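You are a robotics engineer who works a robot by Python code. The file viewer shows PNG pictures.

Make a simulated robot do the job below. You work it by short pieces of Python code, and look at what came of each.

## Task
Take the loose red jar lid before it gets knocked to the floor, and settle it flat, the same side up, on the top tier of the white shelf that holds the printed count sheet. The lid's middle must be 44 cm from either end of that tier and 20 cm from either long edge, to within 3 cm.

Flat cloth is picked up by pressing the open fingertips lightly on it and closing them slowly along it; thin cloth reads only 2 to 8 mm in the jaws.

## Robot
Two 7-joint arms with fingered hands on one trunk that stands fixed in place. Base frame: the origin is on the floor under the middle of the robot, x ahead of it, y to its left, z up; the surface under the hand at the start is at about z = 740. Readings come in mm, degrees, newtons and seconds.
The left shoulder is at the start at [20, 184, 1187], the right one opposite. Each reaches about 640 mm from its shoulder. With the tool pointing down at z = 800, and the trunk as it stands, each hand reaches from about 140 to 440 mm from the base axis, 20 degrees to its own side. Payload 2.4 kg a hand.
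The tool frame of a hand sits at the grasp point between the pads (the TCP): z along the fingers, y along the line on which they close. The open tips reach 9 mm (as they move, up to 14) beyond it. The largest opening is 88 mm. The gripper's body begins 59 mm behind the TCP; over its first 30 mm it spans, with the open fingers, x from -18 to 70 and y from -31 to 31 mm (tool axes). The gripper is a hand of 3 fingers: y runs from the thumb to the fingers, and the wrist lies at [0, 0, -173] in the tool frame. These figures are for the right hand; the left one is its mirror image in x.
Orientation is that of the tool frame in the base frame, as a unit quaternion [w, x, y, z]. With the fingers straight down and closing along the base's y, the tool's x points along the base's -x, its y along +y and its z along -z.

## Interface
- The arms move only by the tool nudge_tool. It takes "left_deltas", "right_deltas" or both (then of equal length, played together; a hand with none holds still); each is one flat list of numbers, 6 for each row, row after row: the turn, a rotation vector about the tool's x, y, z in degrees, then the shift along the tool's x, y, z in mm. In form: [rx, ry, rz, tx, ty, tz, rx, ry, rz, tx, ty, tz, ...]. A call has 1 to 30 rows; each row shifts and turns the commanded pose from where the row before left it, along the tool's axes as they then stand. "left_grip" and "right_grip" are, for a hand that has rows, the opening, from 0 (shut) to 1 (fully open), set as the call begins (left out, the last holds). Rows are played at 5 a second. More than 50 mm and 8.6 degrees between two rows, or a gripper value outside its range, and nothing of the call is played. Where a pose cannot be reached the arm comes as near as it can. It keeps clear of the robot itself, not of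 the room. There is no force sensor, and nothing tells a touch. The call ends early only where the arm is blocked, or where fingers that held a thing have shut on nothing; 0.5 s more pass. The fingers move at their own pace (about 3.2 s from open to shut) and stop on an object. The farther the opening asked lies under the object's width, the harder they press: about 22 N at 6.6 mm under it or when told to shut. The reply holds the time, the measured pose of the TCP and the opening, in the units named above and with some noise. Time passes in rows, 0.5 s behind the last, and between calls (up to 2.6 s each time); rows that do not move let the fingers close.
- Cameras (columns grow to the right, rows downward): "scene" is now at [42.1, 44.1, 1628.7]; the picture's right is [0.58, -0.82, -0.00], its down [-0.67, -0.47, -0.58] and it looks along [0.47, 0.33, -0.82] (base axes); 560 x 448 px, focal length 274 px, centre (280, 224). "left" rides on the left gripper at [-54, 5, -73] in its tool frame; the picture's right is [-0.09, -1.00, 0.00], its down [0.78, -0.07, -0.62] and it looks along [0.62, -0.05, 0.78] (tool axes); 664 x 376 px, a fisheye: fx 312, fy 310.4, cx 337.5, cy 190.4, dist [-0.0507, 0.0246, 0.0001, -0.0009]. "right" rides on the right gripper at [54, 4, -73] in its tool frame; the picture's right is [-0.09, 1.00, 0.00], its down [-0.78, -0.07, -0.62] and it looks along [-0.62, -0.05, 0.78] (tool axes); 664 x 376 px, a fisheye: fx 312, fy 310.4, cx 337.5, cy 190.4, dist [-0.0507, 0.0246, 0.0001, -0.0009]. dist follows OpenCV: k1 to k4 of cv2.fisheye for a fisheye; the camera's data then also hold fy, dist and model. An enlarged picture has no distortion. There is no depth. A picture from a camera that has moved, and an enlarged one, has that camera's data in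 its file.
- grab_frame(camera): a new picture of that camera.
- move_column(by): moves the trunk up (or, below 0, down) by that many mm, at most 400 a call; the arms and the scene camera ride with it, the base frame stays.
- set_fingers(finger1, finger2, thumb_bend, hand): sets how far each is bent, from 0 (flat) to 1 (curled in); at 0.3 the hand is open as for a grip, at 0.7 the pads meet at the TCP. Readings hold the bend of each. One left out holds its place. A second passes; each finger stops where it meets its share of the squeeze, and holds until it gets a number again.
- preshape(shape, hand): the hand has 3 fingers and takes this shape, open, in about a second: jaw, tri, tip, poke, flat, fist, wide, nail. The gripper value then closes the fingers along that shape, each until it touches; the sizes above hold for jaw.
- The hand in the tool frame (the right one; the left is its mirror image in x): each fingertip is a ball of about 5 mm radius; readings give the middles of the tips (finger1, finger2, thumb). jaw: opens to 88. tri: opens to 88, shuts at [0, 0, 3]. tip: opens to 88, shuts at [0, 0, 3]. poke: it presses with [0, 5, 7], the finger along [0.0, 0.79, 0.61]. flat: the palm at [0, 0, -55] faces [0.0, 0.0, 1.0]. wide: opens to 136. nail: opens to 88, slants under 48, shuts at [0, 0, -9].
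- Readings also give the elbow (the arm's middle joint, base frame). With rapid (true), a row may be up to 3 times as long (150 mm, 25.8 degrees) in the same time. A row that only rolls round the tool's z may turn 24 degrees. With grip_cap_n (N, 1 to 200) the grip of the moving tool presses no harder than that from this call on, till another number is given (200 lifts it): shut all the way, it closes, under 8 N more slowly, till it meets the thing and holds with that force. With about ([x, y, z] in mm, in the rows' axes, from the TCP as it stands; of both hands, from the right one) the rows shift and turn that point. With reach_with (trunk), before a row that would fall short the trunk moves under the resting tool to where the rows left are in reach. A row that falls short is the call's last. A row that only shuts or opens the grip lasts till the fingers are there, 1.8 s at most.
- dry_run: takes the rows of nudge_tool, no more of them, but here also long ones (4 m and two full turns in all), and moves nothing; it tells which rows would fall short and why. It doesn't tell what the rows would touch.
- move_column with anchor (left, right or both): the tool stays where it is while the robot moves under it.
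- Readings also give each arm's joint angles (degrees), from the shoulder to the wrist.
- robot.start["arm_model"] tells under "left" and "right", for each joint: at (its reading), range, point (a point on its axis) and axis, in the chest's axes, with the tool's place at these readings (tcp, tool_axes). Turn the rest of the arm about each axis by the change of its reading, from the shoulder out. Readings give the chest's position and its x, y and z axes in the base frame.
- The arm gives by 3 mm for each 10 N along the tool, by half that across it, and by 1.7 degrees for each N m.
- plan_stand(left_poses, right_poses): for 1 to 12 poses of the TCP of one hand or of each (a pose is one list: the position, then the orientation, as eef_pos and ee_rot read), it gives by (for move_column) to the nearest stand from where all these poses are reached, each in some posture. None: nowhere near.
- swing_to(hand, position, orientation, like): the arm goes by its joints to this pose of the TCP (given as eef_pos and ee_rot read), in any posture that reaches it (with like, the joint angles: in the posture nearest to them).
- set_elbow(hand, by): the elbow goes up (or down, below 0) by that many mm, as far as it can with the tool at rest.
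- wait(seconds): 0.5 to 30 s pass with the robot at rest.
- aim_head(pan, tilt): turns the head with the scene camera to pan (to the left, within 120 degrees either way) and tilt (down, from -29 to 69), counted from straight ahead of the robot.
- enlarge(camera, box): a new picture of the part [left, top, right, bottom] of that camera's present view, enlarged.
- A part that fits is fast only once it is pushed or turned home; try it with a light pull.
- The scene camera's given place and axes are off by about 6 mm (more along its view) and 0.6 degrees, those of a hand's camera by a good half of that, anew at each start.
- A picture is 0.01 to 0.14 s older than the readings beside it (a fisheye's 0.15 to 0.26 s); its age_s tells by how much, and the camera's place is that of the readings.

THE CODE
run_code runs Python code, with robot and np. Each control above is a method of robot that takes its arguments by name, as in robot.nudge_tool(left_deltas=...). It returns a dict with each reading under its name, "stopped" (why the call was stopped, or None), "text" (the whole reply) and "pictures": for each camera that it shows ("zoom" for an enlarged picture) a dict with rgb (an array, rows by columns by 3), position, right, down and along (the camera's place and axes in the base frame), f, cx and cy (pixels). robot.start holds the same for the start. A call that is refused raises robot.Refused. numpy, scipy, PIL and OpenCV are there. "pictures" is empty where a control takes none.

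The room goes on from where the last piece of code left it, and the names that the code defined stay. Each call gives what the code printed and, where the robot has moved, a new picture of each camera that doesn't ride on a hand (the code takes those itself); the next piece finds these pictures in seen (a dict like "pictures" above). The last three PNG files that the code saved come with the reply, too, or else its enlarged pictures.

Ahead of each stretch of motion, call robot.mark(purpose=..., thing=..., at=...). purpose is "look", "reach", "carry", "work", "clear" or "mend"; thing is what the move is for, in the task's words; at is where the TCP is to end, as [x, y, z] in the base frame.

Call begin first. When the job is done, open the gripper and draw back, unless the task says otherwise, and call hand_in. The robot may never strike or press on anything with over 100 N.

Request:
begin()

```text
The code runs in /workdir/runs/start0.
time: 0.0
left_eef_pos: [297.3, 345.9, 1200.6]
left_ee_rot: [0.0, 0.0, 1.0, 0.001]
left_width: 87.8
left_shape: jaw
left_bend: [0.3, 0.3, 0.3]
left_fingertips: [[-7.4, 49.2, 2.9], [8.0, 49.3, 2.4], [-0.1, -50.3, 3.1]]
left_joint angles: [161.8, 5.3, -33.7, 86.7, 5.9, -75.4, 54.8]
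left_elbow: [116.9, 220.8, 1406.0]
right_eef_pos: [325.4, 7.8, 1142.7]
right_ee_rot: [0.002, 0.0, 1.0, 0.001]
right_width: 88.0
right_shape: jaw
right_bend: [0.3, 0.3, 0.3]
right_fingertips: [[8.1, 49.4, 4.5], [-7.3, 48.1, 3.6], [0.0, -49.2, 2.9]]
right_joint angles: [142.4, -3.3, 47.1, 81.3, -26.1, -71.0, -39.3]
right_elbow: [176.6, -151.1, 1363.8]
trunk travel left (down, up): [-400.0, 430.0]
chest position: [0.6, 0.1, 1187.5]
chest axes: [[1.0, -0.0004, -0.0002], [0.0004, 1.0, -0.0001], [0.0002, 0.0001, 1.0]]
head pan, tilt: [35.4, 54.8]
at 0 s; pictures: scene
```

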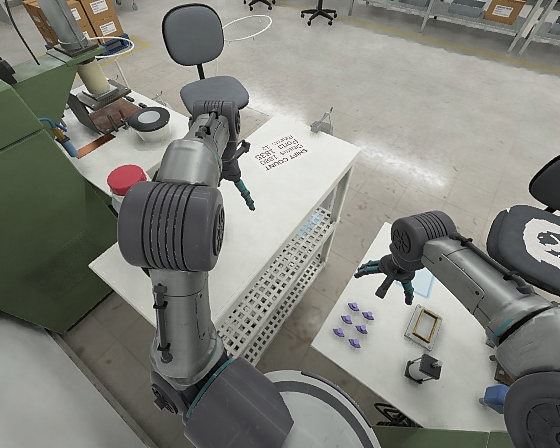

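```python
from PIL import Image
print(robot.start.keys())
print(robot.start['text'])
print(robot.start['arm_model'])
for c in ['left','right']:
    r=robot.grab_frame(camera=c)
    p=r['pictures'][c]
    print({k:v for k,v in p.items() if k!='rgb'})
    Image.fromarray(p['rgb']).resize((1328,752),Image.LANCZOS).save(c+'.png')
r=robot.grab_frame(camera='scene');p=r['pictures']['scene'];S0=p
print({k:v for k,v in p.items() if k!='rgb'})
Image.fromarray(p['rgb']).resize((1120,896),Image.LANCZOS).save('scene.png')
```

```text
dict_keys(['stopped', 'text', 'time', 'left_eef_pos', 'left_ee_rot', 'left_width', 'left_shape', 'left_bend', 'left_fingertips', 'left_joint angles', 'left_elbow', 'right_eef_pos', 'right_ee_rot', 'right_width', 'right_shape', 'right_bend', 'right_fingertips', 'right_joint angles', 'right_elbow', 'trunk travel left (down, up)', 'chest position', 'chest axes', 'head pan, tilt', 'pictures', 'arm_model'])
time: 0.0
left_eef_pos: [297.3, 345.9, 1200.6]
left_ee_rot: [0.0, 0.0, 1.0, 0.001]
left_width: 87.8
left_shape: jaw
left_bend: [0.3, 0.3, 0.3]
left_fingertips: [[-7.4, 49.2, 2.9], [8.0, 49.3, 2.4], [-0.1, -50.3, 3.1]]
left_joint angles: [161.8, 5.3, -33.7, 86.7, 5.9, -75.4, 54.8]
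left_elbow: [116.9, 220.8, 1406.0]
right_eef_pos: [325.4, 7.8, 1142.7]
right_ee_rot: [0.002, 0.0, 1.0, 0.001]
right_width: 88.0
right_shape: jaw
right_bend: [0.3, 0.3, 0.3]
right_fingertips: [[8.1, 49.4, 4.5], [-7.3, 48.1, 3.6], [0.0, -49.2, 2.9]]
right_joint angles: [142.4, -3.3, 47.1, 81.3, -26.1, -71.0, -39.3]
right_elbow: [176.6, -151.1, 1363.8]
trunk travel left (down, up): [-400.0, 430.0]
chest position: [0.6, 0.1, 1187.5]
chest axes: [[1.0, -0.0004, -0.0002], [0.0004, 1.0, -0.0001], [0.0002, 0.0001, 1.0]]
head pan, tilt: [35.4, 54.8]
{'left': {'at': [161.83, 5.33, -33.72, 86.67, 5.92, -75.37, 54.81], 'range': [[-66.0, 170.0], [-23.0, 147.0], [-147.0, 147.0], [2.0, 144.0], [-164.0, 164.0], [-115.0, 115.0], [-172.0, 172.0]], 'point': [[19.7, 123.1, 0.2], [19.7, 184.2, 0.3], [42.0, 190.9, 68.1], [114.2, 220.9, 218.5], [177.0, 261.8, 225.9], [295.8, 345.5, 187.9], [295.8, 345.5, 132.9]], 'axis': [[0.0, -1.0, -0.0001], [-0.9502, 0.0, 0.3115], [-0.3102, -0.0927, -0.9461], [-0.5515, 0.8282, 0.0996], [-0.7911, -0.5572, 0.2526], [0.5759, -0.8175, 0.0002], [-0.0001, 0.0001, 1.0]], 'slides': [False, False, False, False, False, False, False], 'tcp': [295.8, 345.4, 14.9], 'tool_axes': [[-1.0, 0.0005, -0.0001], [0.0005, 1.0, -0.0001], [0.0001, -0.0001, -1.0]]}, 'right': {'at': [142.42, -3.34, 47.1, 81.28, -26.11, -71.04, -39.31], 'range': [[-66.0, 170.0], [-23.0, 147.0], [-147.0, 147.0], [2.0, 144.0], [-164.0, 164.0], [-115.0, 115.0], [-172.0, 172.0]], 'point': [[19.7, -123.3, 0.2], [19.7, -184.4, 0.2], [63.4, -180.3, 57.0], [178.8, -151.3, 177.7], [234.9, -101.0, 177.2], [324.9, 8.8, 128.6], [325.0, 8.8, 73.6]], 'axis': [[0.0, -1.0, -0.0001], [0.7927, 0.0001, -0.6096], [0.6086, 0.0582, 0.7913], [-0.6049, 0.6795, 0.4152], [0.5999, 0.7318, -0.3236], [0.7737, -0.6336, 0.0014], [0.002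, 0.0002, -1.0]], 'slides': [False, False, False, False, False, False, False], 'tcp': [325.3, 8.9, -44.5], 'tool_axes': [[-1.0, 0.0001, -0.002], [0.0001, 1.0, 0.0002], [0.002, 0.0002, -1.0]]}}
{'position': array([ 350.9,  350.4, 1272. ]), 'right': array([ 0.0831, -0.9966,  0.001 ]), 'down': array([-0.781 , -0.0645,  0.6212]), 'along': array([-0.619 , -0.0525, -0.7837]), 'f': 312.0, 'cx': 337.5, 'cy': 190.4, 'fy': 310.4, 'dist': array([-0.0507,  0.0246,  0.0001, -0.0009]), 'model': 'fisheye', 'age_s': 0.167}
{'position': array([ 272. ,   13.7, 1214.5]), 'right': array([0.0848, 0.9964, 0.001 ]), 'down': array([ 0.7802, -0.0671,  0.6219]), 'along': array([ 0.6198, -0.0519, -0.7831]), 'f': 312.0, 'cx': 337.5, 'cy': 190.4, 'fy': 310.4, 'dist': array([-0.0507,  0.0246,  0.0001, -0.0009]), 'model': 'fisheye', 'age_s': 0.231}
{'position': array([  42.1,   44.1, 1628.7]), 'right': array([ 5.794e-01, -8.151e-01, -1.000e-04]), 'down': array([-0.6661, -0.4735, -0.5762]), 'along': array([ 0.4696,  0.3339, -0.8173]), 'f': 273.7, 'cx': 280.0, 'cy': 224.0, 'age_s': 0.035}
at 0 s; pictures: left.png, right.png, scene.png
```

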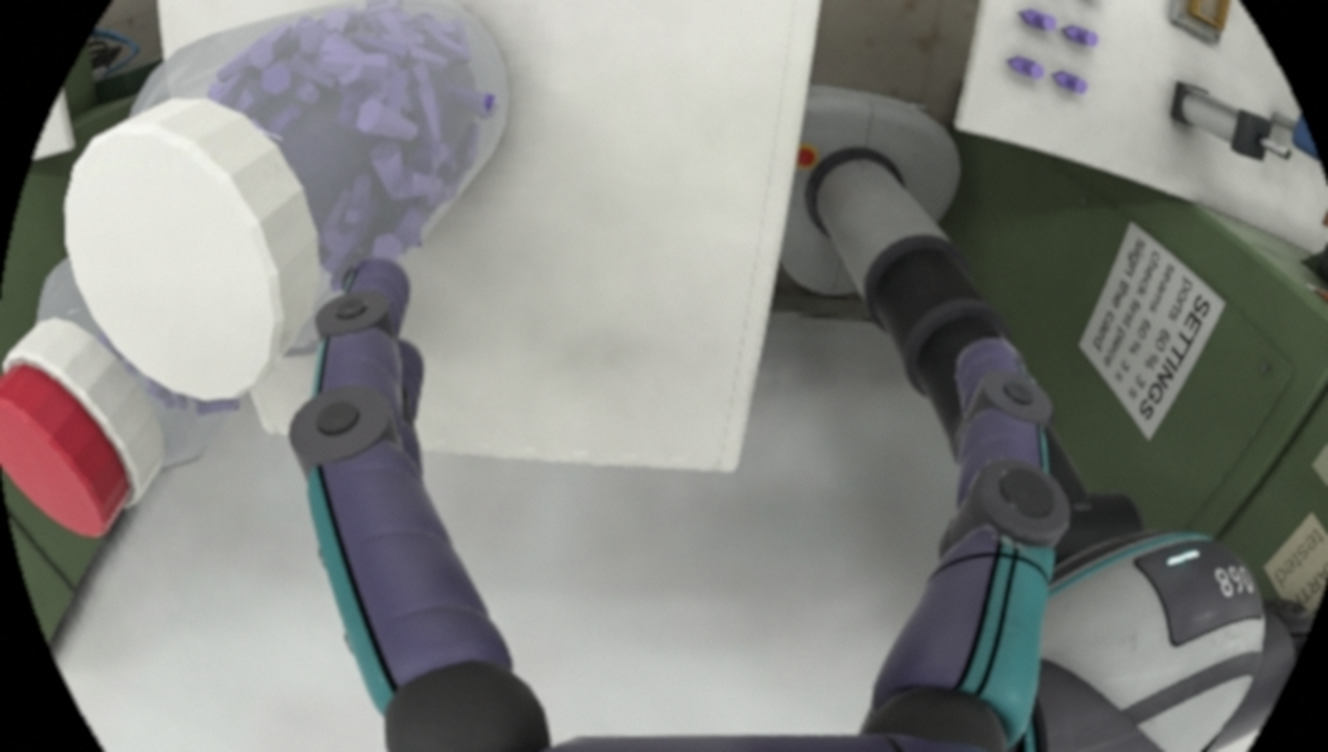

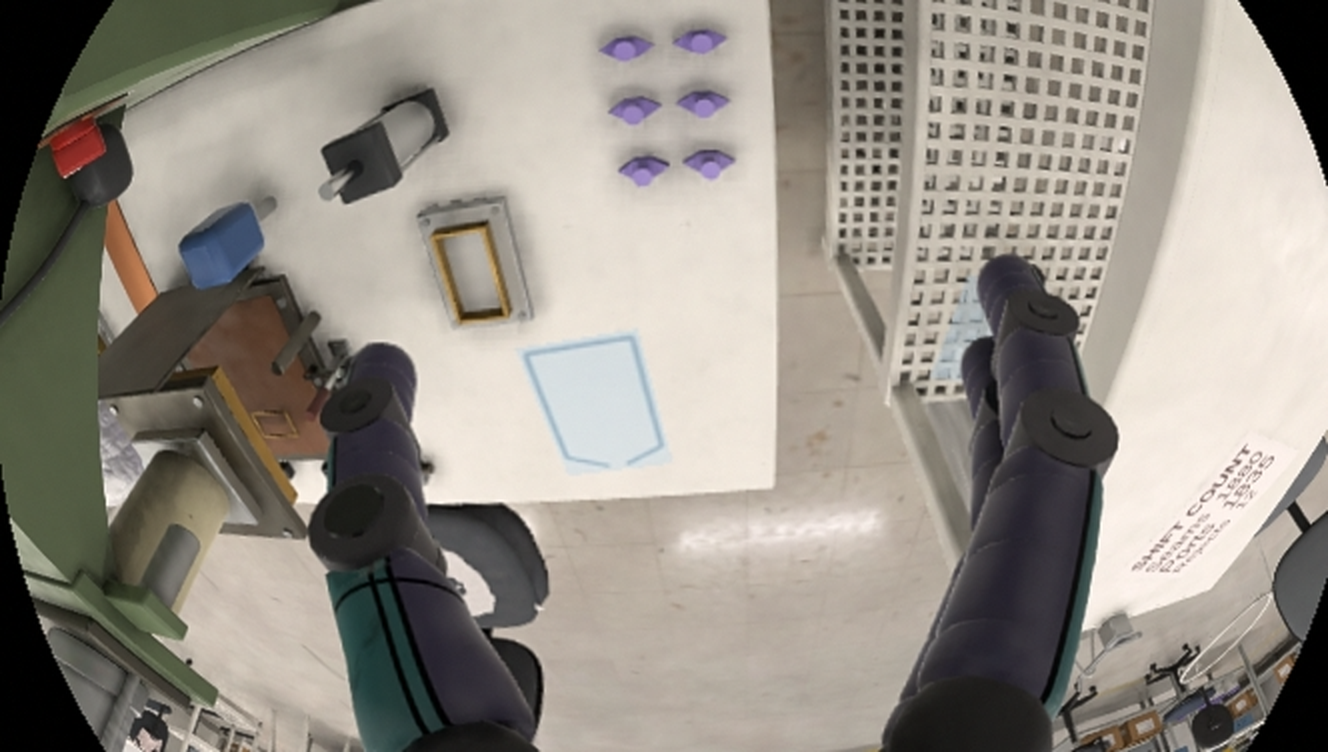

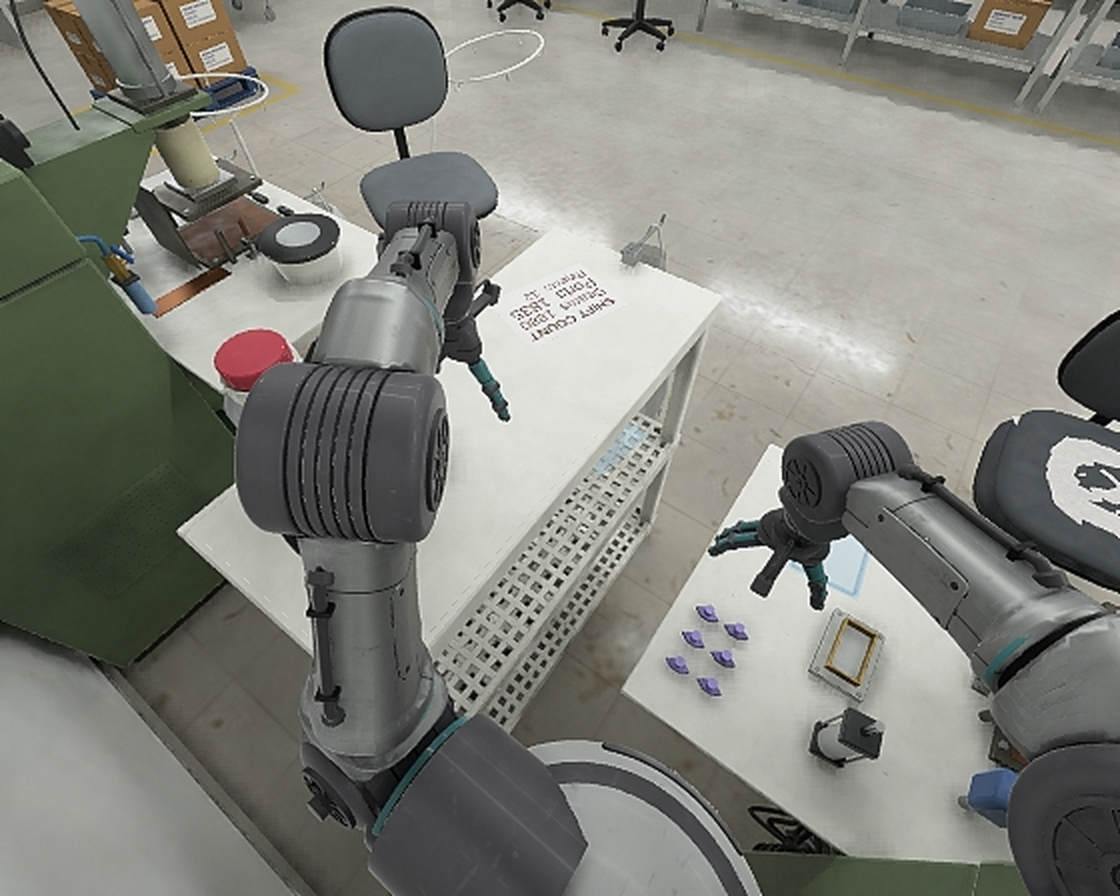

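```python
Z={}
def zoom(cam,box,name):
    r=robot.enlarge(camera=cam,box=box);p=r['pictures']['zoom'];Z[name]=p
    print(name,p['rgb'].shape,{k:v for k,v in p.items() if k!='rgb'})
    Image.fromarray(p['rgb']).save(name+'.png');return p
L0=robot.grab_frame(camera='left')['pictures']['left']
R0=robot.grab_frame(camera='right')['pictures']['right']
zoom('scene',[80,140,180,220],'s_lid')
zoom('left',[0,120,130,290],'l_lid')
zoom('scene',[240,95,380,207],'s_far')
```

```text
s_lid (448, 560, 3) {'position': array([  42.1,   44.1, 1628.7]), 'right': array([ 5.794e-01, -8.151e-01, -1.000e-04]), 'down': array([-0.6661, -0.4735, -0.5762]), 'along': array([ 0.4696,  0.3339, -0.8173]), 'f': 1532.9, 'cx': 1120.0, 'cy': 470.4, 'age_s': 0.035}
l_lid (664, 664, 3) {'position': array([ 350.9,  350.4, 1272. ]), 'right': array([ 0.0831, -0.9966,  0.001 ]), 'down': array([-0.781 , -0.0645,  0.6212]), 'along': array([-0.619 , -0.0525, -0.7837]), 'f': 154.8, 'cx': 331.8, 'cy': 331.8, 'age_s': 0.167}
s_far (448, 560, 3) {'position': array([  42.1,   44.1, 1628.7]), 'right': array([ 5.794e-01, -8.151e-01, -1.000e-04]), 'down': array([-0.6661, -0.4735, -0.5762]), 'along': array([ 0.4696,  0.3339, -0.8173]), 'f': 1094.9, 'cx': 160.0, 'cy': 516.0, 'age_s': 0.035}
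at 0 s; pictures: s_lid.png, l_lid.png, s_far.png
```

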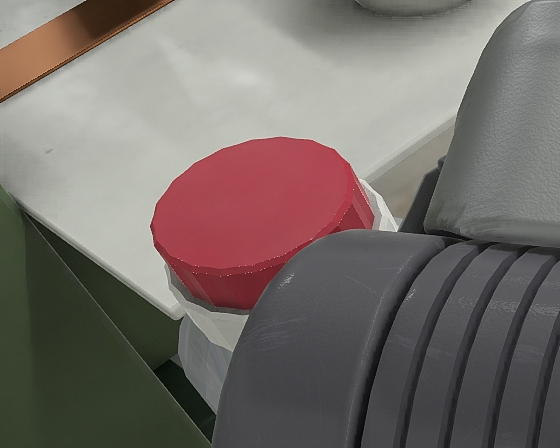

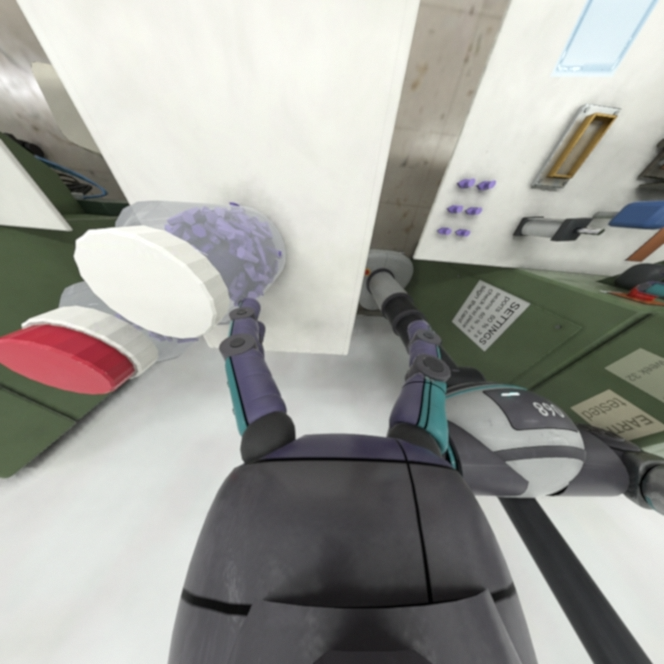

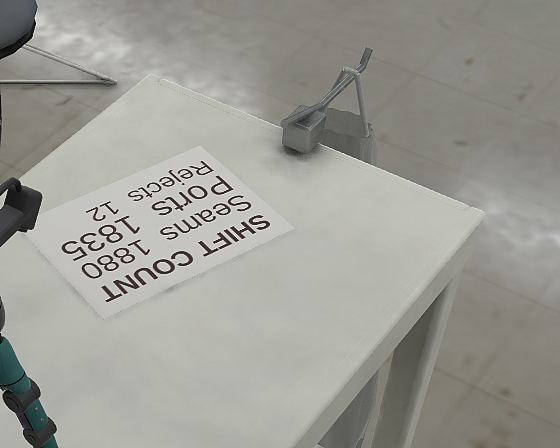

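```python
import cv2
def ray(p,u,v):
    if p.get('model')=='fisheye':
        K=np.array([[p['f'],0,p['cx']],[0,p['fy'],p['cy']],[0,0,1.]])
        x,y=cv2.fisheye.undistortPoints(np.array([[[u,v]]],float),K,np.array(p['dist'],float))[0,0]
    else:
        x=(u-p['cx'])/p['f'];y=(v-p['cy'])/p.get('fy',p['f'])
    d=x*np.array(p['right'])+y*np.array(p['down'])+np.array(p['along'])
    return np.array(p['position'],float),d/np.linalg.norm(d)
def onz(p,u,v,z):
    o,d=ray(p,u,v);return o+d*(z-o[2])/d[2]
def proj(p,X):
    X=np.atleast_2d(X)-np.array(p['position'])
    c=np.stack([X@p['right'],X@p['down'],X@p['along']],1)
    if p.get('model')=='fisheye':
        r=np.hypot(c[:,0],c[:,1]);th=np.arctan2(r,c[:,2]);k=p['dist']
        td=th*(1+k[0]*th**2+k[1]*th**4+k[2]*th**6+k[3]*th**8)
        return np.stack([p['cx']+p['f']*td*c[:,0]/r,p['cy']+p['fy']*td*c[:,1]/r],1)
    return np.stack([p['cx']+p['f']*c[:,0]/c[:,2],p['cy']+p['f']*c[:,1]/c[:,2]],1)
def tri(*rs):
    A=np.zeros((3,3));b=np.zeros(3)
    for o,d in rs:
        M=np.eye(3)-np.outer(d,d);A+=M;b+=M@o
    X=np.linalg.solve(A,b)
    return X,[np.linalg.norm(np.cross(X-o,d)) for o,d in rs]
np.set_printoptions(precision=1,suppress=True)
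for z in [850,880,900,920,950]:
    a=onz(Z['s_far'],485,212,z);b=onz(Z['s_far'],151,74,z);c=onz(S0,89,265.5,z);d=onz(L0,368,235,z)
    print(z,a,b,c,d,np.linalg.norm(a-b),np.linalg.norm(b-c),np.linalg.norm(c-d),np.linalg.norm(a-d))
print(tri(ray(Z['s_lid'],252,203),ray(Z['l_lid'],55,364)))
zoom('scene',[70,230,170,310],'s_near')
zoom('left',[300,170,420,270],'l_near')
zoom('left',[20,150,120,270],'l_lid2')
```

```text
850 [1021.2  308.8  850. ] [1019.3  752.3  850. ] [ 11.3 759.4 850. ] [-90.  252.7 850. ] 443.52360415626015 1007.9770644902765 516.6700094694562 1112.6074122266493
880 [983.5 298.6 880. ] [981.6 725.  880. ] [ 12.5 731.8 880. ] [-58.6 259.7 880. ] 426.4365255320302 969.1439940720046 477.471286452266 1042.8576788874134
900 [958.3 291.8 900. ] [956.6 706.8 900. ] [ 13.3 713.4 900. ] [-37.7 264.3 900. ] 415.0451397825437 943.2552804598234 452.0314404370391 996.4685263330496
920 [933.2 285.  920. ] [931.5 688.6 920. ] [ 14.1 695.1 920. ] [-16.9 268.9 920. ] 403.65375403305706 917.3665668476422 427.26150719736995 950.1830417439597
950 [895.5 274.8 950. ] [893.8 661.3 950. ] [ 15.3 667.5 950. ] [ 14.5 275.9 950. ] 386.56667540882717 878.5334964293702 391.639903547422 880.9849259494068
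(array([ 208.7,  609.5, 1170.4]), [np.float64(2.677637592651521), np.float64(2.6776375926514584)])
s_near (448, 560, 3) {'position': array([  42.1,   44.1, 1628.7]), 'right': array([ 0.6, -0.8, -0. ]), 'down': array([-0.7, -0.5, -0.6]), 'along': array([ 0.5,  0.3, -0.8]), 'f': 1532.9, 'cx': 1176.0, 'cy': -33.6, 'age_s': 0.035}
l_near (664, 664, 3) {'position': array([ 350.9,  350.4, 1272. ]), 'right': array([ 0.1, -1. ,  0. ]), 'down': array([-0.8, -0.1,  0.6]), 'along': array([-0.6, -0.1, -0.8]), 'f': 1645.9, 'cx': 204.2, 'cy': 164.5, 'age_s': 0.167}
l_lid2 (664, 664, 3) {'position': array([ 350.9,  350.4, 1272. ]), 'right': array([ 0.1, -1. ,  0. ]), 'down': array([-0.8, -0.1,  0.6]), 'along': array([-0.6, -0.1, -0.8]), 'f': 701.7, 'cx': 1269.2, 'cy': 250.4, 'age_s': 0.167}
at 0 s; pictures: s_near.png, l_near.png, l_lid2.png
```

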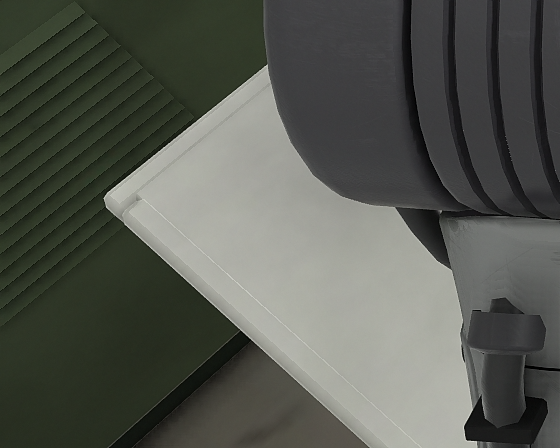

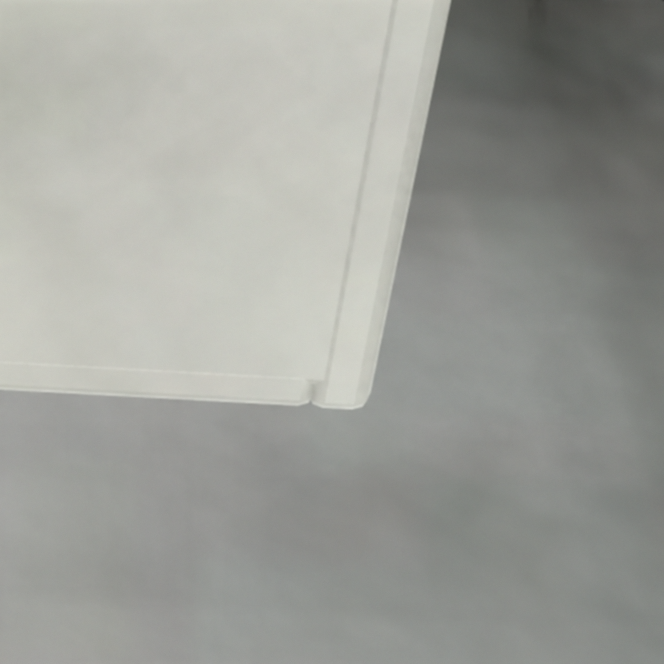

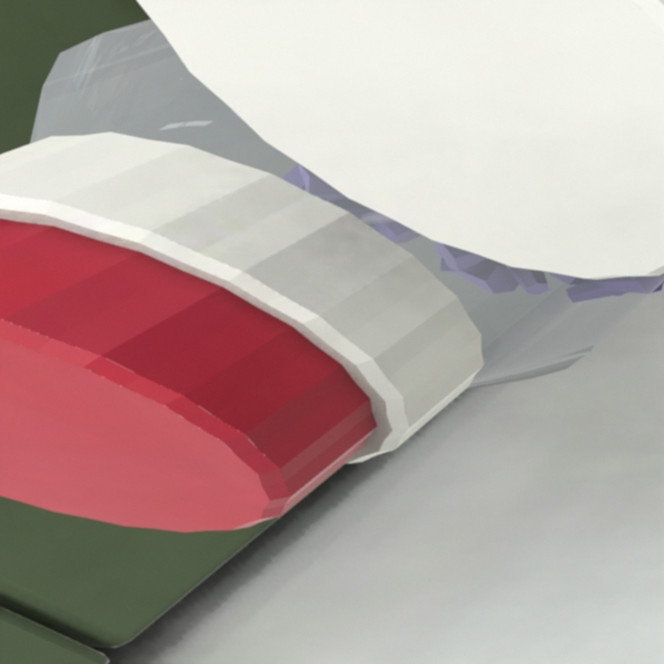

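```python
zoom('left',[12,165,82,270],'l_lid3')
zoom('left',[28,40,180,205],'l_jar')
p=zoom('scene',[95,152,165,208],'s_lid2')
Image.fromarray(p['rgb']).resize((1120,896),Image.LANCZOS).save('s_lid2.png')
```

```text
l_lid3 (664, 664, 3) {'position': array([ 350.9,  350.4, 1272. ]), 'right': array([ 0.1, -1. ,  0. ]), 'down': array([-0.8, -0.1,  0.6]), 'along': array([-0.6, -0.1, -0.8]), 'f': 818.9, 'cx': 1578.4, 'cy': 197.0, 'age_s': 0.167}
l_jar (664, 664, 3) {'position': array([ 350.9,  350.4, 1272. ]), 'right': array([ 0.1, -1. ,  0. ]), 'down': array([-0.8, -0.1,  0.6]), 'along': array([-0.6, -0.1, -0.8]), 'f': 298.9, 'cx': 640.7, 'cy': 640.7, 'age_s': 0.167}
s_lid2 (448, 560, 3) {'position': array([  42.1,   44.1, 1628.7]), 'right': array([ 0.6, -0.8, -0. ]), 'down': array([-0.7, -0.5, -0.6]), 'along': array([ 0.5,  0.3, -0.8]), 'f': 2189.9, 'cx': 1480.0, 'cy': 576.0, 'age_s': 0.035}
at 0 s; pictures: l_lid3.png, l_jar.png, s_lid2.png
```

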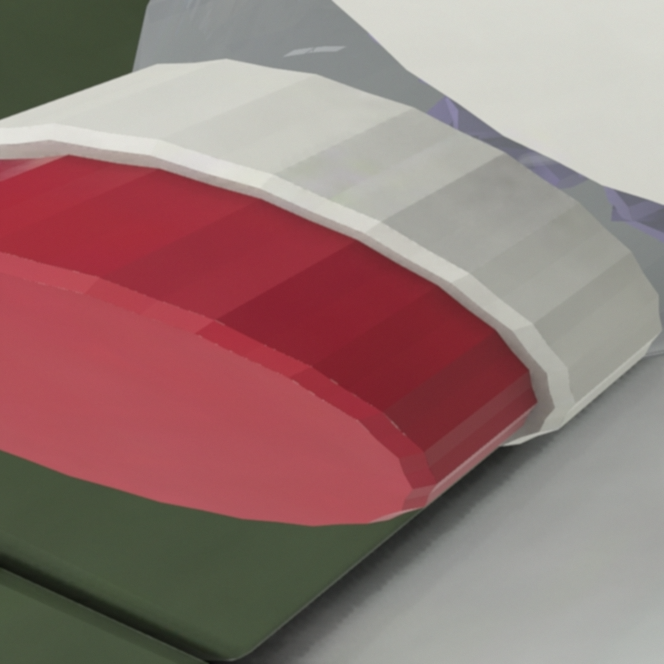

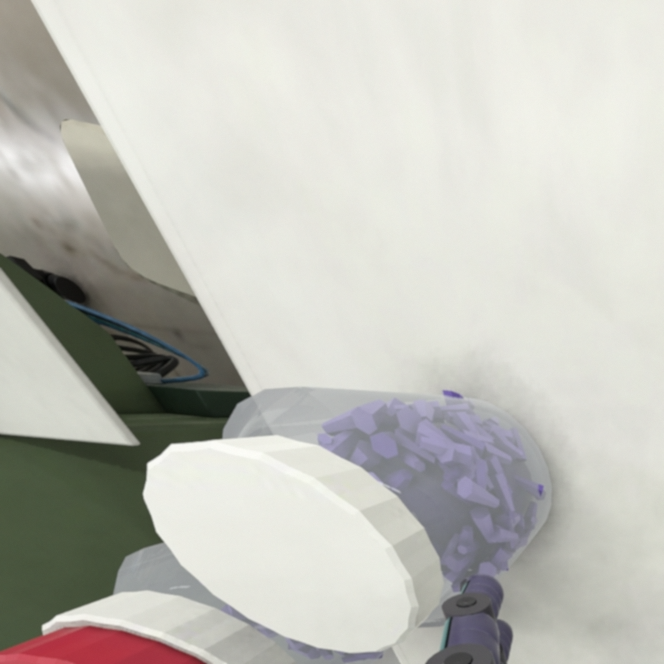

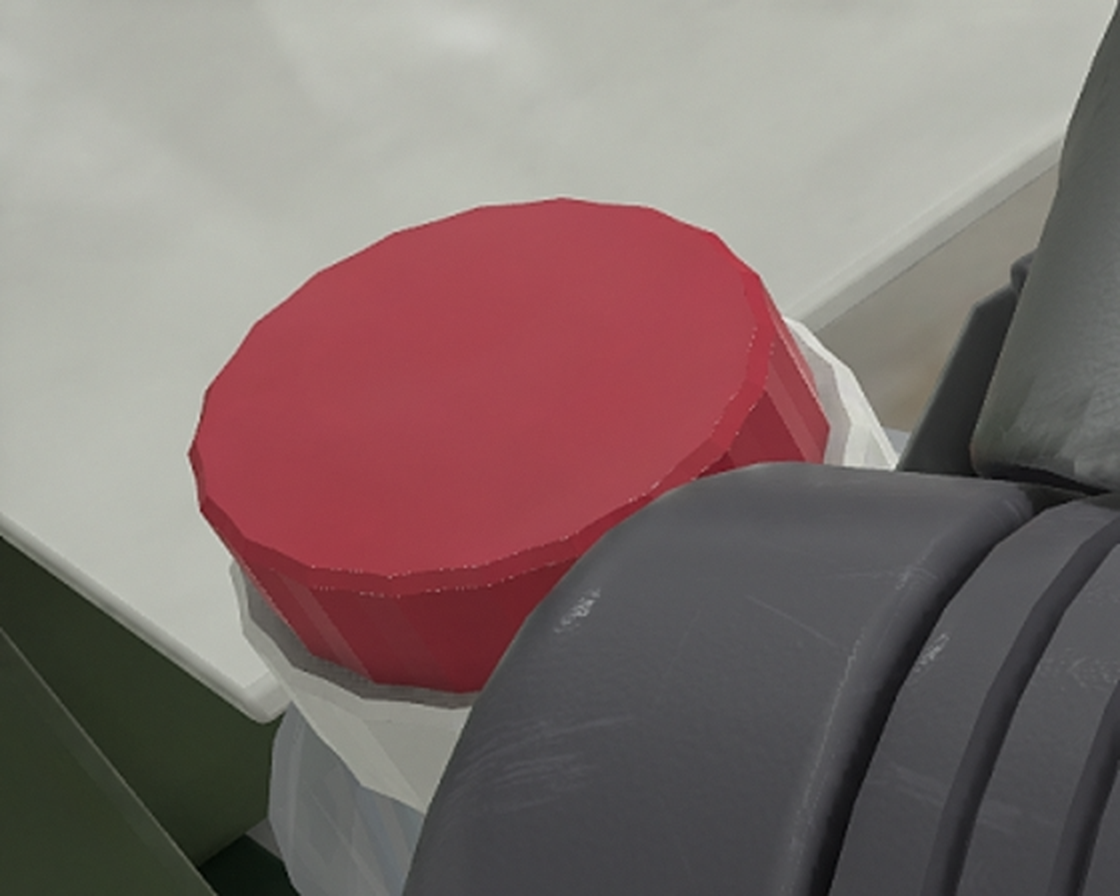

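```python
from scipy.optimize import least_squares
sp=np.array([(205,390),(255,323),(318,273),(395,233),(478,208),(562,198),(652,209),(714,233),(746,275),(756,325),(745,380),(712,437),(655,487),(570,537),(480,565),(388,575),(305,566),(243,540),(207,497),(197,450)])/2
lp3=[(0,275),(80,292),(195,335),(290,382),(360,425),(400,462),(410,490),(400,512),(370,521),(320,526),(250,520),(160,500),(65,472),(0,450)]
lp1=[(0,345),(12,336),(45,341),(80,355),(112,380),(107,392),(75,391),(35,379),(5,360)]
def res(q):
    out=[]
    for p,pts,w in [(Z['s_lid2'],sp,1),(Z['l_lid3'],lp3,1),(Z['l_lid'],lp1,.3)]:
        for u,v in pts:
            X=onz(p,u,v,q[2]);out.append(w*(np.hypot(X[0]-q[0],X[1]-q[1])-q[3]))
    return out
s=least_squares(res,[208,609,1170,40]);print(s.x,np.array(s.fun))
def fitc(p,pts,z):
    P=np.array([onz(p,u,v,z) for u,v in pts])
    s=least_squares(lambda q:np.hypot(P[:,0]-q[0],P[:,1]-q[1])-q[2],[*P[:,:2].mean(0),40]);return s.x,np.abs(s.fun).max()
for z in [1160,1165,1170,1175,1180]:
    print(z,fitc(Z['s_lid2'],sp,z),fitc(Z['l_lid3'],lp3,z))
bot=[(70,156),(160,170),(262,202),(358,241),(438,287),(497,332),(529,371),(537,402)]
wt=[(0,130),(70,123),(160,139),(270,175),(372,220),(465,272),(530,325),(565,380),(570,408),(555,432)]
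wb=[(135,70),(230,59),(320,73),(415,108),(505,152),(575,200),(630,248),(657,295),(660,330)]
for z in [1135,1140,1145,1150,1155]:
    print('bot',z,fitc(Z['l_lid3'],bot,z),fitc(Z['l_lid3'],wt,z))
j2=[(147,463),(172,445),(215,441),(265,455),(320,484),(362,522),(393,560),(410,598),(410,630),(385,649),(345,650),(285,632),(225,598),(178,552),(152,518),(143,490)]
for z in [1130,1140,1150,1160,1170]:
    print('j2',z,fitc(Z['l_jar'],j2,z))
j2b=[(470,396),(505,412),(530,440),(547,470),(551,500),(542,528),(520,552)]
print(fitc(Z['l_jar'],j2b,950))
```

```text
[ 205.6  596.6 1180.3   37.7] [ 0.4 -0.9 -1.7 -2.2 -2.4 -2.1 -1.4  0.1  0.2  0.4  1.   1.9  1.8  2.2
  2.1  2.   2.   2.1  1.3  0.5  1.4  1.9 -0.1 -2.3 -3.1 -3.6 -4.1 -3.3
 -3.1 -1.3  0.4  0.9  2.1  3.6  0.6  3.4  4.4  3.6  0.3 -1.  -0.5  0.2
 -0.4]
1160 (array([211.6, 619.7,  39.7]), np.float64(0.9945927412465636)) (array([176.7, 655.6,  47. ]), np.float64(1.1338305213976838))
1165 (array([209.8, 613.5,  39.3]), np.float64(0.9839826201861115)) (array([184.4, 641.9,  44.9]), np.float64(1.0832130859578086))
1170 (array([208. , 607.4,  38.9]), np.float64(0.973372499011127)) (array([192.2, 628.3,  42.8]), np.float64(1.0325956521369832))
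1175 (array([206.2, 601.3,  38.5]), np.float64(0.962762378066067)) (array([200. , 614.7,  40.7]), np.float64(0.9819782184794121))
1180 (array([204.4, 595.1,  38. ]), np.float64(0.9521522573904448)) (array([207.8, 601.1,  38.6]), np.float64(0.9313607836402866))
bot 1135 (array([179.3, 650.5,  48.6]), np.float64(0.4056540331912757)) (array([182.7, 645.4,  53.5]), np.float64(1.1466468538800214))
bot 1140 (array([185.6, 639.6,  46.8]), np.float64(0.39084914140094185)) (array([188.9, 634.6,  51.6]), np.float64(1.1047984276081593))
bot 1145 (array([191.8, 628.6,  45.1]), np.float64(0.3760442494811116)) (array([195. , 623.9,  49.6]), np.float64(1.0629500013175814))
bot 1150 (array([198.1, 617.7,  43.3]), np.float64(0.36123935810759633)) (array([201.1, 613.1,  47.7]), np.float64(1.0211015752831898))
bot 1155 (array([204.4, 606.7,  41.5]), np.float64(0.34643446600236416)) (array([207.3, 602.3,  45.7]), np.float64(0.9792531495193941))
j2 1130 (array([270.6, 519.5,  53.9]), np.float64(1.8659499601781917))
j2 1140 (array([276.3, 507.6,  50.1]), np.float64(1.7345450346802025))
j2 1150 (array([281.9, 495.7,  46.3]), np.float64(1.6031401103012328))
j2 1160 (array([287.6, 483.8,  42.5]), np.float64(1.471735184324551))
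j2 1170 (array([293.3, 471.9,  38.7]), np.float64(1.3403302594697877))
(array([275.8, 503.1,  70.1]), np.float64(2.18449718040479))
at 0 s; pictures: none, as the robot has not moved
```

```python
from scipy.spatial.transform import Rotation as Rot, Slerp
def Rq(q): return Rot.from_quat([q[1],q[2],q[3],q[0]])
def qR(R): x,y,z,w=R.as_quat(); return [w,x,y,z]
def ori(psi,th):
    psi,th=np.radians([psi,th]);z=np.array([np.sin(th)*np.cos(psi),np.sin(th)*np.sin(psi),-np.cos(th)]);y=np.array([-np.sin(psi),np.cos(psi),0])
    return Rot.from_matrix(np.stack([np.cross(y,z),y,z],1))
def rows(p0,R0_,path):
    out=[]
    for p,R in path:
        out+=list((R0_.inv()*R).as_rotvec(degrees=True))+list(R0_.inv().apply(np.array(p)-p0));p0=np.array(p,float);R0_=R
    return [float(v) for v in out]
def ease(n): 
    t=np.arange(1,n+1)/n; return t*t*(3-2*t)
def bez(P,t):
    P=[np.array(p,float) for p in P]
    while len(P)>1: P=[a+(b-a)*t for a,b in zip(P,P[1:])]
    return P[0]
p0=np.array(robot.start['left_eef_pos']);Q0=Rq(robot.start['left_ee_rot'])
RG=ori(62,35);zg=RG.as_matrix()[:,2]
G=np.array([206,599,1168.])-4*zg
PRE=G-65*zg
print(G,PRE)
T=np.array([455,470,962.])-4*zg
r=robot.dry_run(left_deltas=rows(p0,Q0,[(PRE,RG),(G,RG),(G+[0,0,50],RG),(T+[0,0,240],RG),(T,RG)]));print(r['text'])
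for uv in [(105,319),(297,226),(201,146)]: print(onz(Z['s_far'],*uv,950))
print(proj(S0,[455,470,950]),proj(Z['l_lid'],[455,470,950]))
print(onz(Z['s_near'],104,197,950),onz(Z['l_near'],368,408,950))
```

```text
[ 204.9  597.  1171.3] [ 187.4  564.1 1224.5]
every row is in reach
left fingertips at the last pose, as now bent (base frame): [[413.0, 497.0, 968.0], [407.0, 486.0, 958.0], [498.0, 445.0, 963.0]]
[575.  481.6 950. ]
[775.8 409.  950. ]
[823.1 549.3 950. ]
[[246.9 197.7]] [[237.3  85.5]]
[ 15.2 669.3 950. ] [ 12.8 275.3 950. ]
at 0 s; pictures: scene
```

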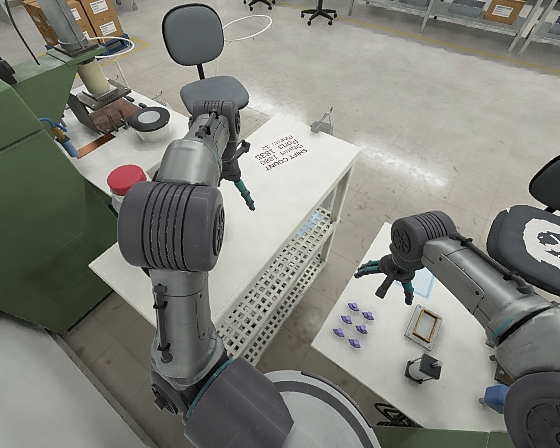

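```python
sl=Slerp([0,1],Rot.concatenate([Q0,RG]))
path=[(bez([p0,[285,420,1235],PRE-40*zg,PRE],t),sl(t)) for t in ease(14)]
d=rows(p0,Q0,path)
r=robot.dry_run(left_deltas=d);print(r['text'])
if r['text'].startswith('every row'):
    robot.mark(purpose='reach',thing='loose red jar lid',at=[float(v) for v in G])
    r=robot.preshape(shape='wide',hand='left');print(r['left_width'],r['left_fingertips'],r['left_bend'])
    r=robot.nudge_tool(left_deltas=d,left_grip=0.85);print(r['text'])
    cur=(PRE.copy(),RG);last=r
    L1=robot.grab_frame(camera='left')['pictures']['left']
    Image.fromarray(L1['rgb']).resize((1328,752),Image.LANCZOS).save('left.png')
```

```text
every row is in reach
left fingertips at the last pose, as now bent (base frame): [[147.0, 594.0, 1227.0], [141.0, 583.0, 1218.0], [231.0, 542.0, 1222.0]]
133.9 [[-7.4, 72.7, -12.1], [8.0, 71.4, -11.8], [0.2, -73.2, -13.3]] [0.0, 0.0, 0.0]
time: 4.0
left_eef_pos: [185.2, 562.9, 1225.7]
left_ee_rot: [0.257, -0.491, 0.818, 0.152]
left_width: 116.8
left_shape: wide
left_bend: [0.11, 0.11, 0.02]
left_fingertips: [[-8.7, 62.8, -5.0], [8.3, 62.5, -5.3], [-0.5, -63.1, -4.9]]
left_joint angles: [156.8, 11.4, -81.2, 89.7, 41.1, -45.8, 56.2]
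left_elbow: [112.9, 256.8, 1395.9]
right_eef_pos: [325.6, 7.9, 1142.4]
right_ee_rot: [0.002, 0.0, 1.0, 0.001]
right_width: 88.0
right_shape: jaw
right_bend: [0.3, 0.3, 0.3]
right_fingertips: [[8.1, 49.4, 4.5], [-7.3, 48.1, 3.6], [0.0, -49.2, 2.9]]
right_joint angles: [142.4, -3.4, 47.1, 81.2, -26.1, -71.1, -39.3]
right_elbow: [176.6, -151.1, 1363.8]
left joints allow a turn about the tool's z of: [240.0, -130.0]
trunk travel left (down, up): [-400.0, 430.0]
chest position: [0.5, 0.2, 1187.3]
chest axes: [[1.0, 0.0, -0.0002], [0.0, 1.0, -0.0002], [0.0002, 0.0002, 1.0]]
head pan, tilt: [35.4, 54.8]
at 4 s; pictures: scene, left.png
```

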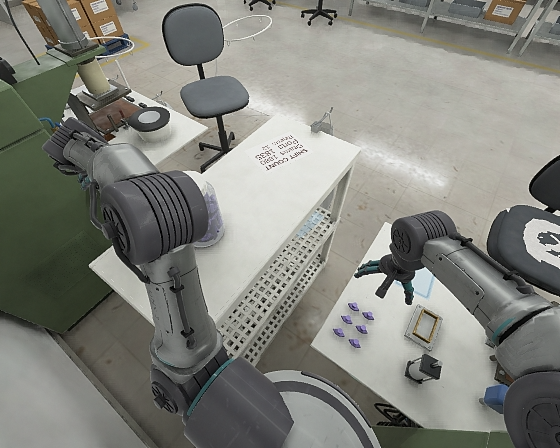

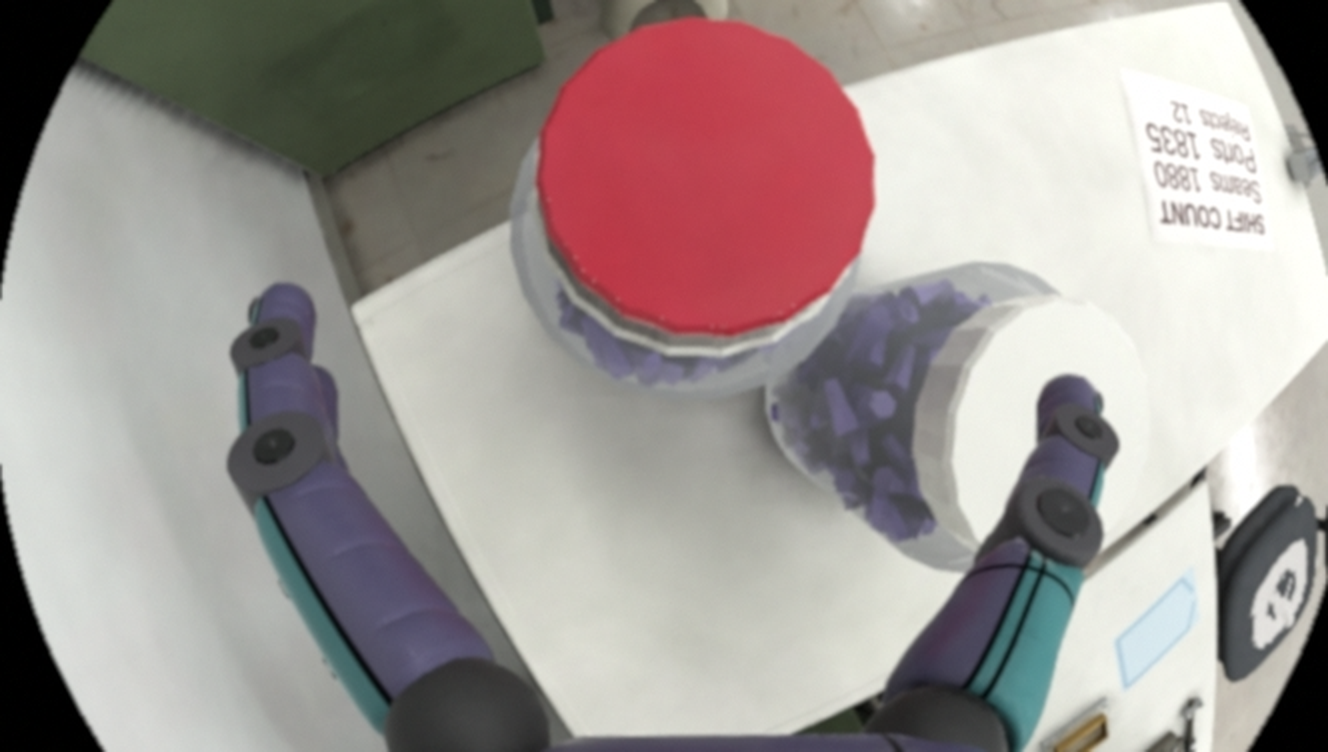

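```python
zoom('left',[250,0,455,205],'l1_lid')
zoom('left',[280,130,380,200],'l1_rim')
zoom('scene',[150,155,275,255],'s_jar2')
im=L1['rgb'].astype(int);m=((im[...,0]-im[...,1])>65).astype(np.uint8)
c=max(cv2.findContours(m,cv2.RETR_EXTERNAL,cv2.CHAIN_APPROX_NONE)[0],key=len)[:,0].astype(float)
for z in [1170,1175,1180,1185]: print(z,fitc(L1,c[::4],z),fitc(Z['l_lid3'],lp3,z))
print(L1['position'])
print('near left',tri(ray(L1,176,152),ray(Z['s_near'],104,197)),onz(L1,176,152,950))
print('far left',tri(ray(L1,614,1),ray(Z['s_far'],151,74)),onz(L1,614,1,950))
print('sheet',tri(ray(L1,576,121.5),ray(Z['s_far'],105,319)))
print('sheet',tri(ray(L1,637,125),ray(Z['s_far'],297,226)))
```

```text
l1_lid (664, 664, 3) {'position': array([ 183.6,  567.1, 1315.5]), 'right': array([ 0.9, -0.4,  0.1]), 'down': array([-0.4, -0.9,  0.1]), 'along': array([ 0. , -0.1, -1. ]), 'f': 810.4, 'cx': 278.7, 'cy': 623.7, 'age_s': 0.17}
l1_rim (664, 664, 3) {'position': array([ 183.6,  567.1, 1315.5]), 'right': array([ 0.9, -0.4,  0.1]), 'down': array([-0.4, -0.9,  0.1]), 'along': array([ 0. , -0.1, -1. ]), 'f': 2019.3, 'cx': 382.3, 'cy': 502.3, 'age_s': 0.17}
s_jar2 (448, 560, 3) {'position': array([  42. ,   44.2, 1628.6]), 'right': array([ 0.6, -0.8,  0. ]), 'down': array([-0.7, -0.5, -0.6]), 'along': array([ 0.5,  0.3, -0.8]), 'f': 1226.3, 'cx': 582.4, 'cy': 309.1, 'age_s': 0.038}
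1170 (array([216.2, 600.2,  41.7]), np.float64(0.7360730399841202)) (array([192.2, 628.3,  42.8]), np.float64(1.0325956521369832))
1175 (array([215.1, 599. ,  40.3]), np.float64(0.7107784338566461)) (array([200. , 614.7,  40.7]), np.float64(0.9819782184794121))
1180 (array([214. , 597.9,  38.9]), np.float64(0.6854838276557942)) (array([207.8, 601.1,  38.6]), np.float64(0.9313607836402866))
1185 (array([212.9, 596.8,  37.4]), np.float64(0.6601892214543312)) (array([215.6, 587.5,  36.5]), np.float64(0.8807433492269752))
[ 183.6  567.1 1315.5]
near left (array([ 18.2, 670.7, 944.5]), [np.float64(4.133606341450066), np.float64(4.133606341450057)]) [ 24.6 666.8 950. ]
far left (array([896.1, 664.2, 955.8]), [np.float64(6.890334945430477), np.float64(6.890334945430099)]) [921.9 670.4 950. ]
sheet (array([576.9, 481.6, 955.9]), [np.float64(5.340052342883519), np.float64(5.34005234288336)])
sheet (array([779.4, 411.2, 955.3]), [np.float64(6.840905794557685), np.float64(6.840905794557772)])
at 4 s; pictures: l1_lid.png, l1_rim.png, s_jar2.png
```

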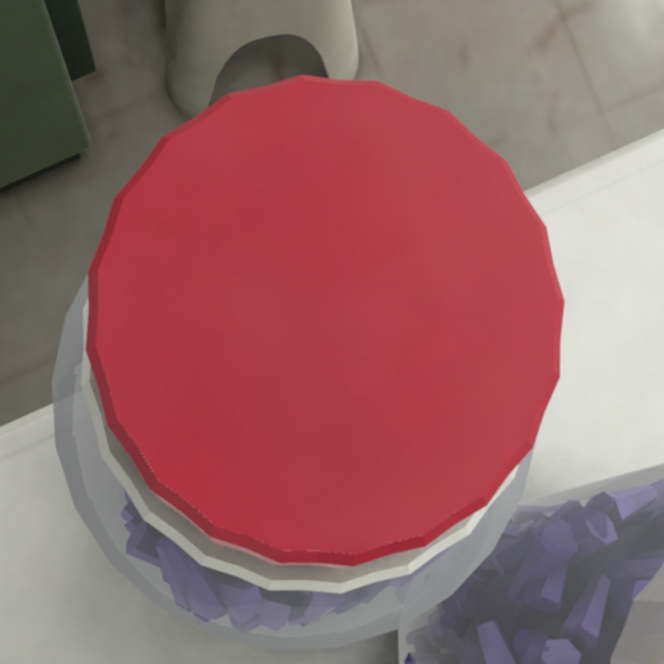

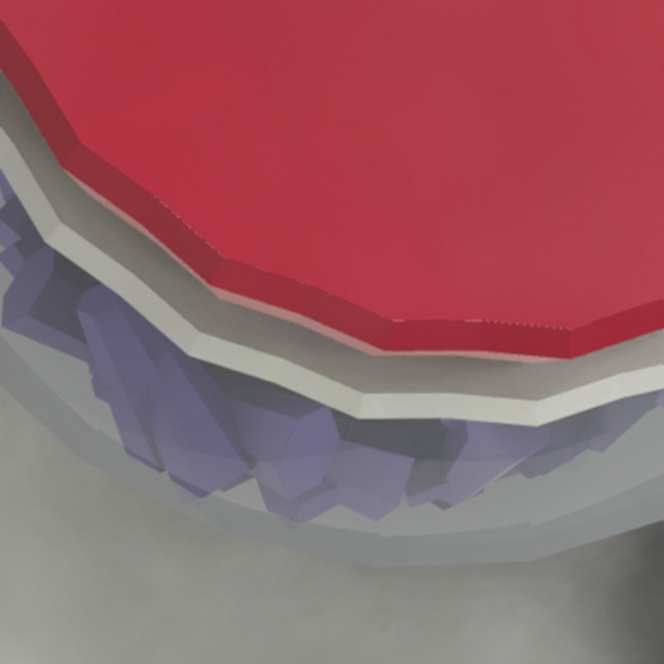

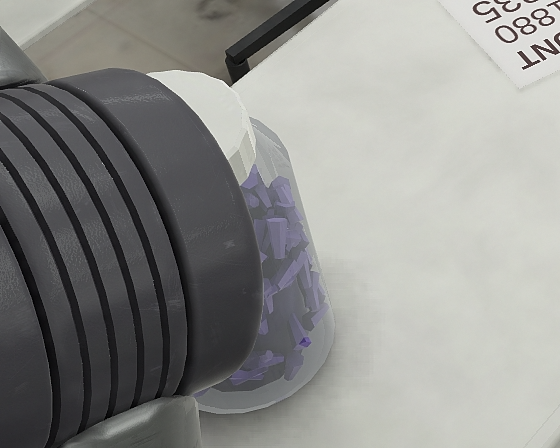

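```python
def tipsW(r): return np.array(r['left_eef_pos'])+Rq(r['left_ee_rot']).apply(np.array(r['left_fingertips']))
print(proj(L1,tipsW(last))*2,proj(L0,tipsW(robot.start))*2)
def adj(p,e):
    B=np.stack([p['right'],p['down'],p['along']],1);q=dict(p)
    q['position']=np.array(p['position'])+B@e[:3];B2=B@Rot.from_rotvec(e[3:],degrees=True).as_matrix()
    q['right'],q['down'],q['along']=B2.T;return q
top1=[(303,77),(380,84),(449,113),(505,161),(541,226),(559,300),(556,376),(530,444),(484,498),(423,535),(355,552),(283,549),(215,524),(156,477),(115,415),(96,345),(99,272),(122,201),(168,140),(231,98)]
tp0=np.array(robot.start['left_eef_pos'])+Q0.apply([[-8,49.3,3],[0,-50,3]])
tp1=np.array(last['left_eef_pos'])+Rq(last['left_ee_rot']).apply([[-8,62.7,-5],[0,-63.3,-5]])
def rd(p,uv,X):
    o,d=ray(p,*uv);return np.cross(np.array(X)-o,d)
def res(q,show=False):
    es,eh=q[:6],q[6:12];cx,cy,cz,cr=q[12:16];x0,y0,zt,Lx,Wy,a=q[16:22];sh=q[22:26]
    out=list(es/[6,6,9,.6,.6,.6])+list(eh/[3.5,3.5,5,.35,.35,.35])
    for p,e,pts in [(Z['s_lid2'],es,sp),(Z['l_lid3'],eh,lp3),(Z['l1_lid'],eh,top1)]:
        p=adj(p,e)
        for u,v in pts:
            X=onz(p,u,v,cz);out.append((np.hypot(X[0]-cx,X[1]-cy)-cr)/2.5)
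    ex=np.array([np.cos(a),np.sin(a),0]);ey=np.array([-np.sin(a),np.cos(a),0]);C=np.array([x0,y0,zt])
    K=lambda i,j:C+i*Lx/2*ex+j*Wy/2*ey
    for p,e,uv,X,s in [(Z['s_far'],es,(485,212),K(1,-1),2),(Z['s_far'],es,(151,74),K(1,1),2),(Z['s_near'],es,(104,197),K(-1,1),2),(Z['l_near'],eh,(368,408),K(-1,-1),2),(L1,eh,(176,152),K(-1,1),2.5),(L1,eh,(614,1),K(1,1),4),
        (L1,eh,(576,121.5),[sh[0],sh[1],zt],3),(Z['s_far'],es,(105,319),[sh[0],sh[1],zt],2),(L1,eh,(637,125),[sh[2],sh[3],zt],4),(Z['s_far'],es,(297,226),[sh[2],sh[3],zt],2),
        (L1,eh,(143,156),tp1[0],1),(L1,eh,(534,201),tp1[1],1),(L0,eh,(190,144),tp0[0],1),(L0,eh,(493,184),tp0[1],1)]:
        v=rd(adj(p,e),uv,X);out+=list(v/s)
        if show: print(uv,round(np.linalg.norm(v),1))
    return out
s=least_squares(res,np.r_[np.zeros(12),210,598,1180,38,455,470,950,880,392,0,575,481,776,409]);np.set_printoptions(precision=2)
print(s.x[:6],s.x[6:12],s.x[12:16],s.x[16:22]);res(s.x,True);BA=s.x
print(np.sqrt(np.diag(np.linalg.inv(s.jac.T@s.jac)))[12:22])
for z in [1150,1155,1160]: print(z,fitc(adj(Z['l_lid3'],BA[6:12]),bot,z))
print('jar2',fitc(adj(Z['s_jar2'],BA[:6]),[(205,411),(235,414),(270,406),(305,388),(328,362),(335,335)],BA[18]),fitc(adj(Z['l_jar'],BA[6:12]),j2,1155))
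```

```text
[[ 255.3  311.5]
 [ 284.7  398.6]
 [1045.   406.1]] [[355.7 296.3]
 [372.8 377.4]
 [976.  374.7]]
[-0.47 -3.48  5.72  0.5  -0.05 -0.1 ] [-4.07  0.88 -1.    0.08 -0.02  0.05] [ 210.59  598.92 1183.24   37.8 ] [460.39 474.04 960.99 872.6  384.55  -0.  ]
(485, 212) 0.3
(151, 74) 0.2
(104, 197) 0.1
(368, 408) 0.6
(176, 152) 1.1
(614, 1) 2.2
(576, 121.5) 1.0
(105, 319) 0.5
(637, 125) 1.0
(297, 226) 0.3
(143, 156) 1.0
(534, 201) 1.5
(190, 144) 0.1
(493, 184) 1.2
[ 0.94  1.07  1.19  0.4   3.93  2.37  4.32 10.3   3.98  0.01]
1150 (array([196.66, 624.25,  43.69]), np.float64(0.3796717019391309))
1155 (array([202.9 , 613.31,  41.92]), np.float64(0.3642784893369466))
1160 (array([209.13, 602.38,  40.15]), np.float64(0.3488852762544923))
jar2 (array([288.77, 492.2 ,  58.8 ]), np.float64(0.8470721897938986)) (array([284.  , 495.3 ,  44.83]), np.float64(1.5691624836995715))
at 4 s; pictures: none, as the robot has not moved
```

```python
np.set_printoptions(precision=1)
pc=np.array([185.6,563.1,1225.7])
G=np.array([210.5,599,1172.])-3.5*zg
path=[(pc+(G-pc)*t,RG) for t in ease(6)]
robot.mark(purpose='reach',thing='loose red jar lid',at=[float(v) for v in G])
r=robot.nudge_tool(left_deltas=rows(pc,RG,path),left_grip=0.75);print(r['stopped'],r['left_eef_pos'],G,r['left_width'],tipsW(r))
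L2=robot.grab_frame(camera='left')['pictures']['left'];r2=r
Image.fromarray(L2['rgb']).resize((1328,752),Image.LANCZOS).save('left_a.png')
im=L2['rgb'].astype(int);m=((im[...,0]-im[...,1])>65).astype(np.uint8)
c2=max(cv2.findContours(m,cv2.RETR_EXTERNAL,cv2.CHAIN_APPROX_NONE)[0],key=len)[:,0].astype(float)
for z in [1178,1181,1184]: print(z,fitc(adj(L2,BA[6:12]),c2[::4],z),fitc(adj(L1,BA[6:12]),c[::4],z))
cur=(G.copy(),RG)
```

```text
None [211.5, 596.8, 1172.9] [ 209.6  597.2 1174.9] 103.0 [[ 165.5  628.5 1177.5]
 [ 158.8  617.4 1168.4]
 [ 261.4  569.1 1174.8]]
1178 (array([210.2, 599.5,  40.1]), np.float64(0.8228085084164931)) (array([210.6, 599.7,  39.7]), np.float64(0.7056983797759031))
1181 (array([210. , 599.6,  38.7]), np.float64(0.7941190312186563)) (array([209.9, 599. ,  38.8]), np.float64(0.6903942166891142))
1184 (array([209.8, 599.7,  37.3]), np.float64(0.7654295540204714)) (array([209.3, 598.3,  38. ]), np.float64(0.6750900537009557))
at 6 s; pictures: scene, left_a.png
```

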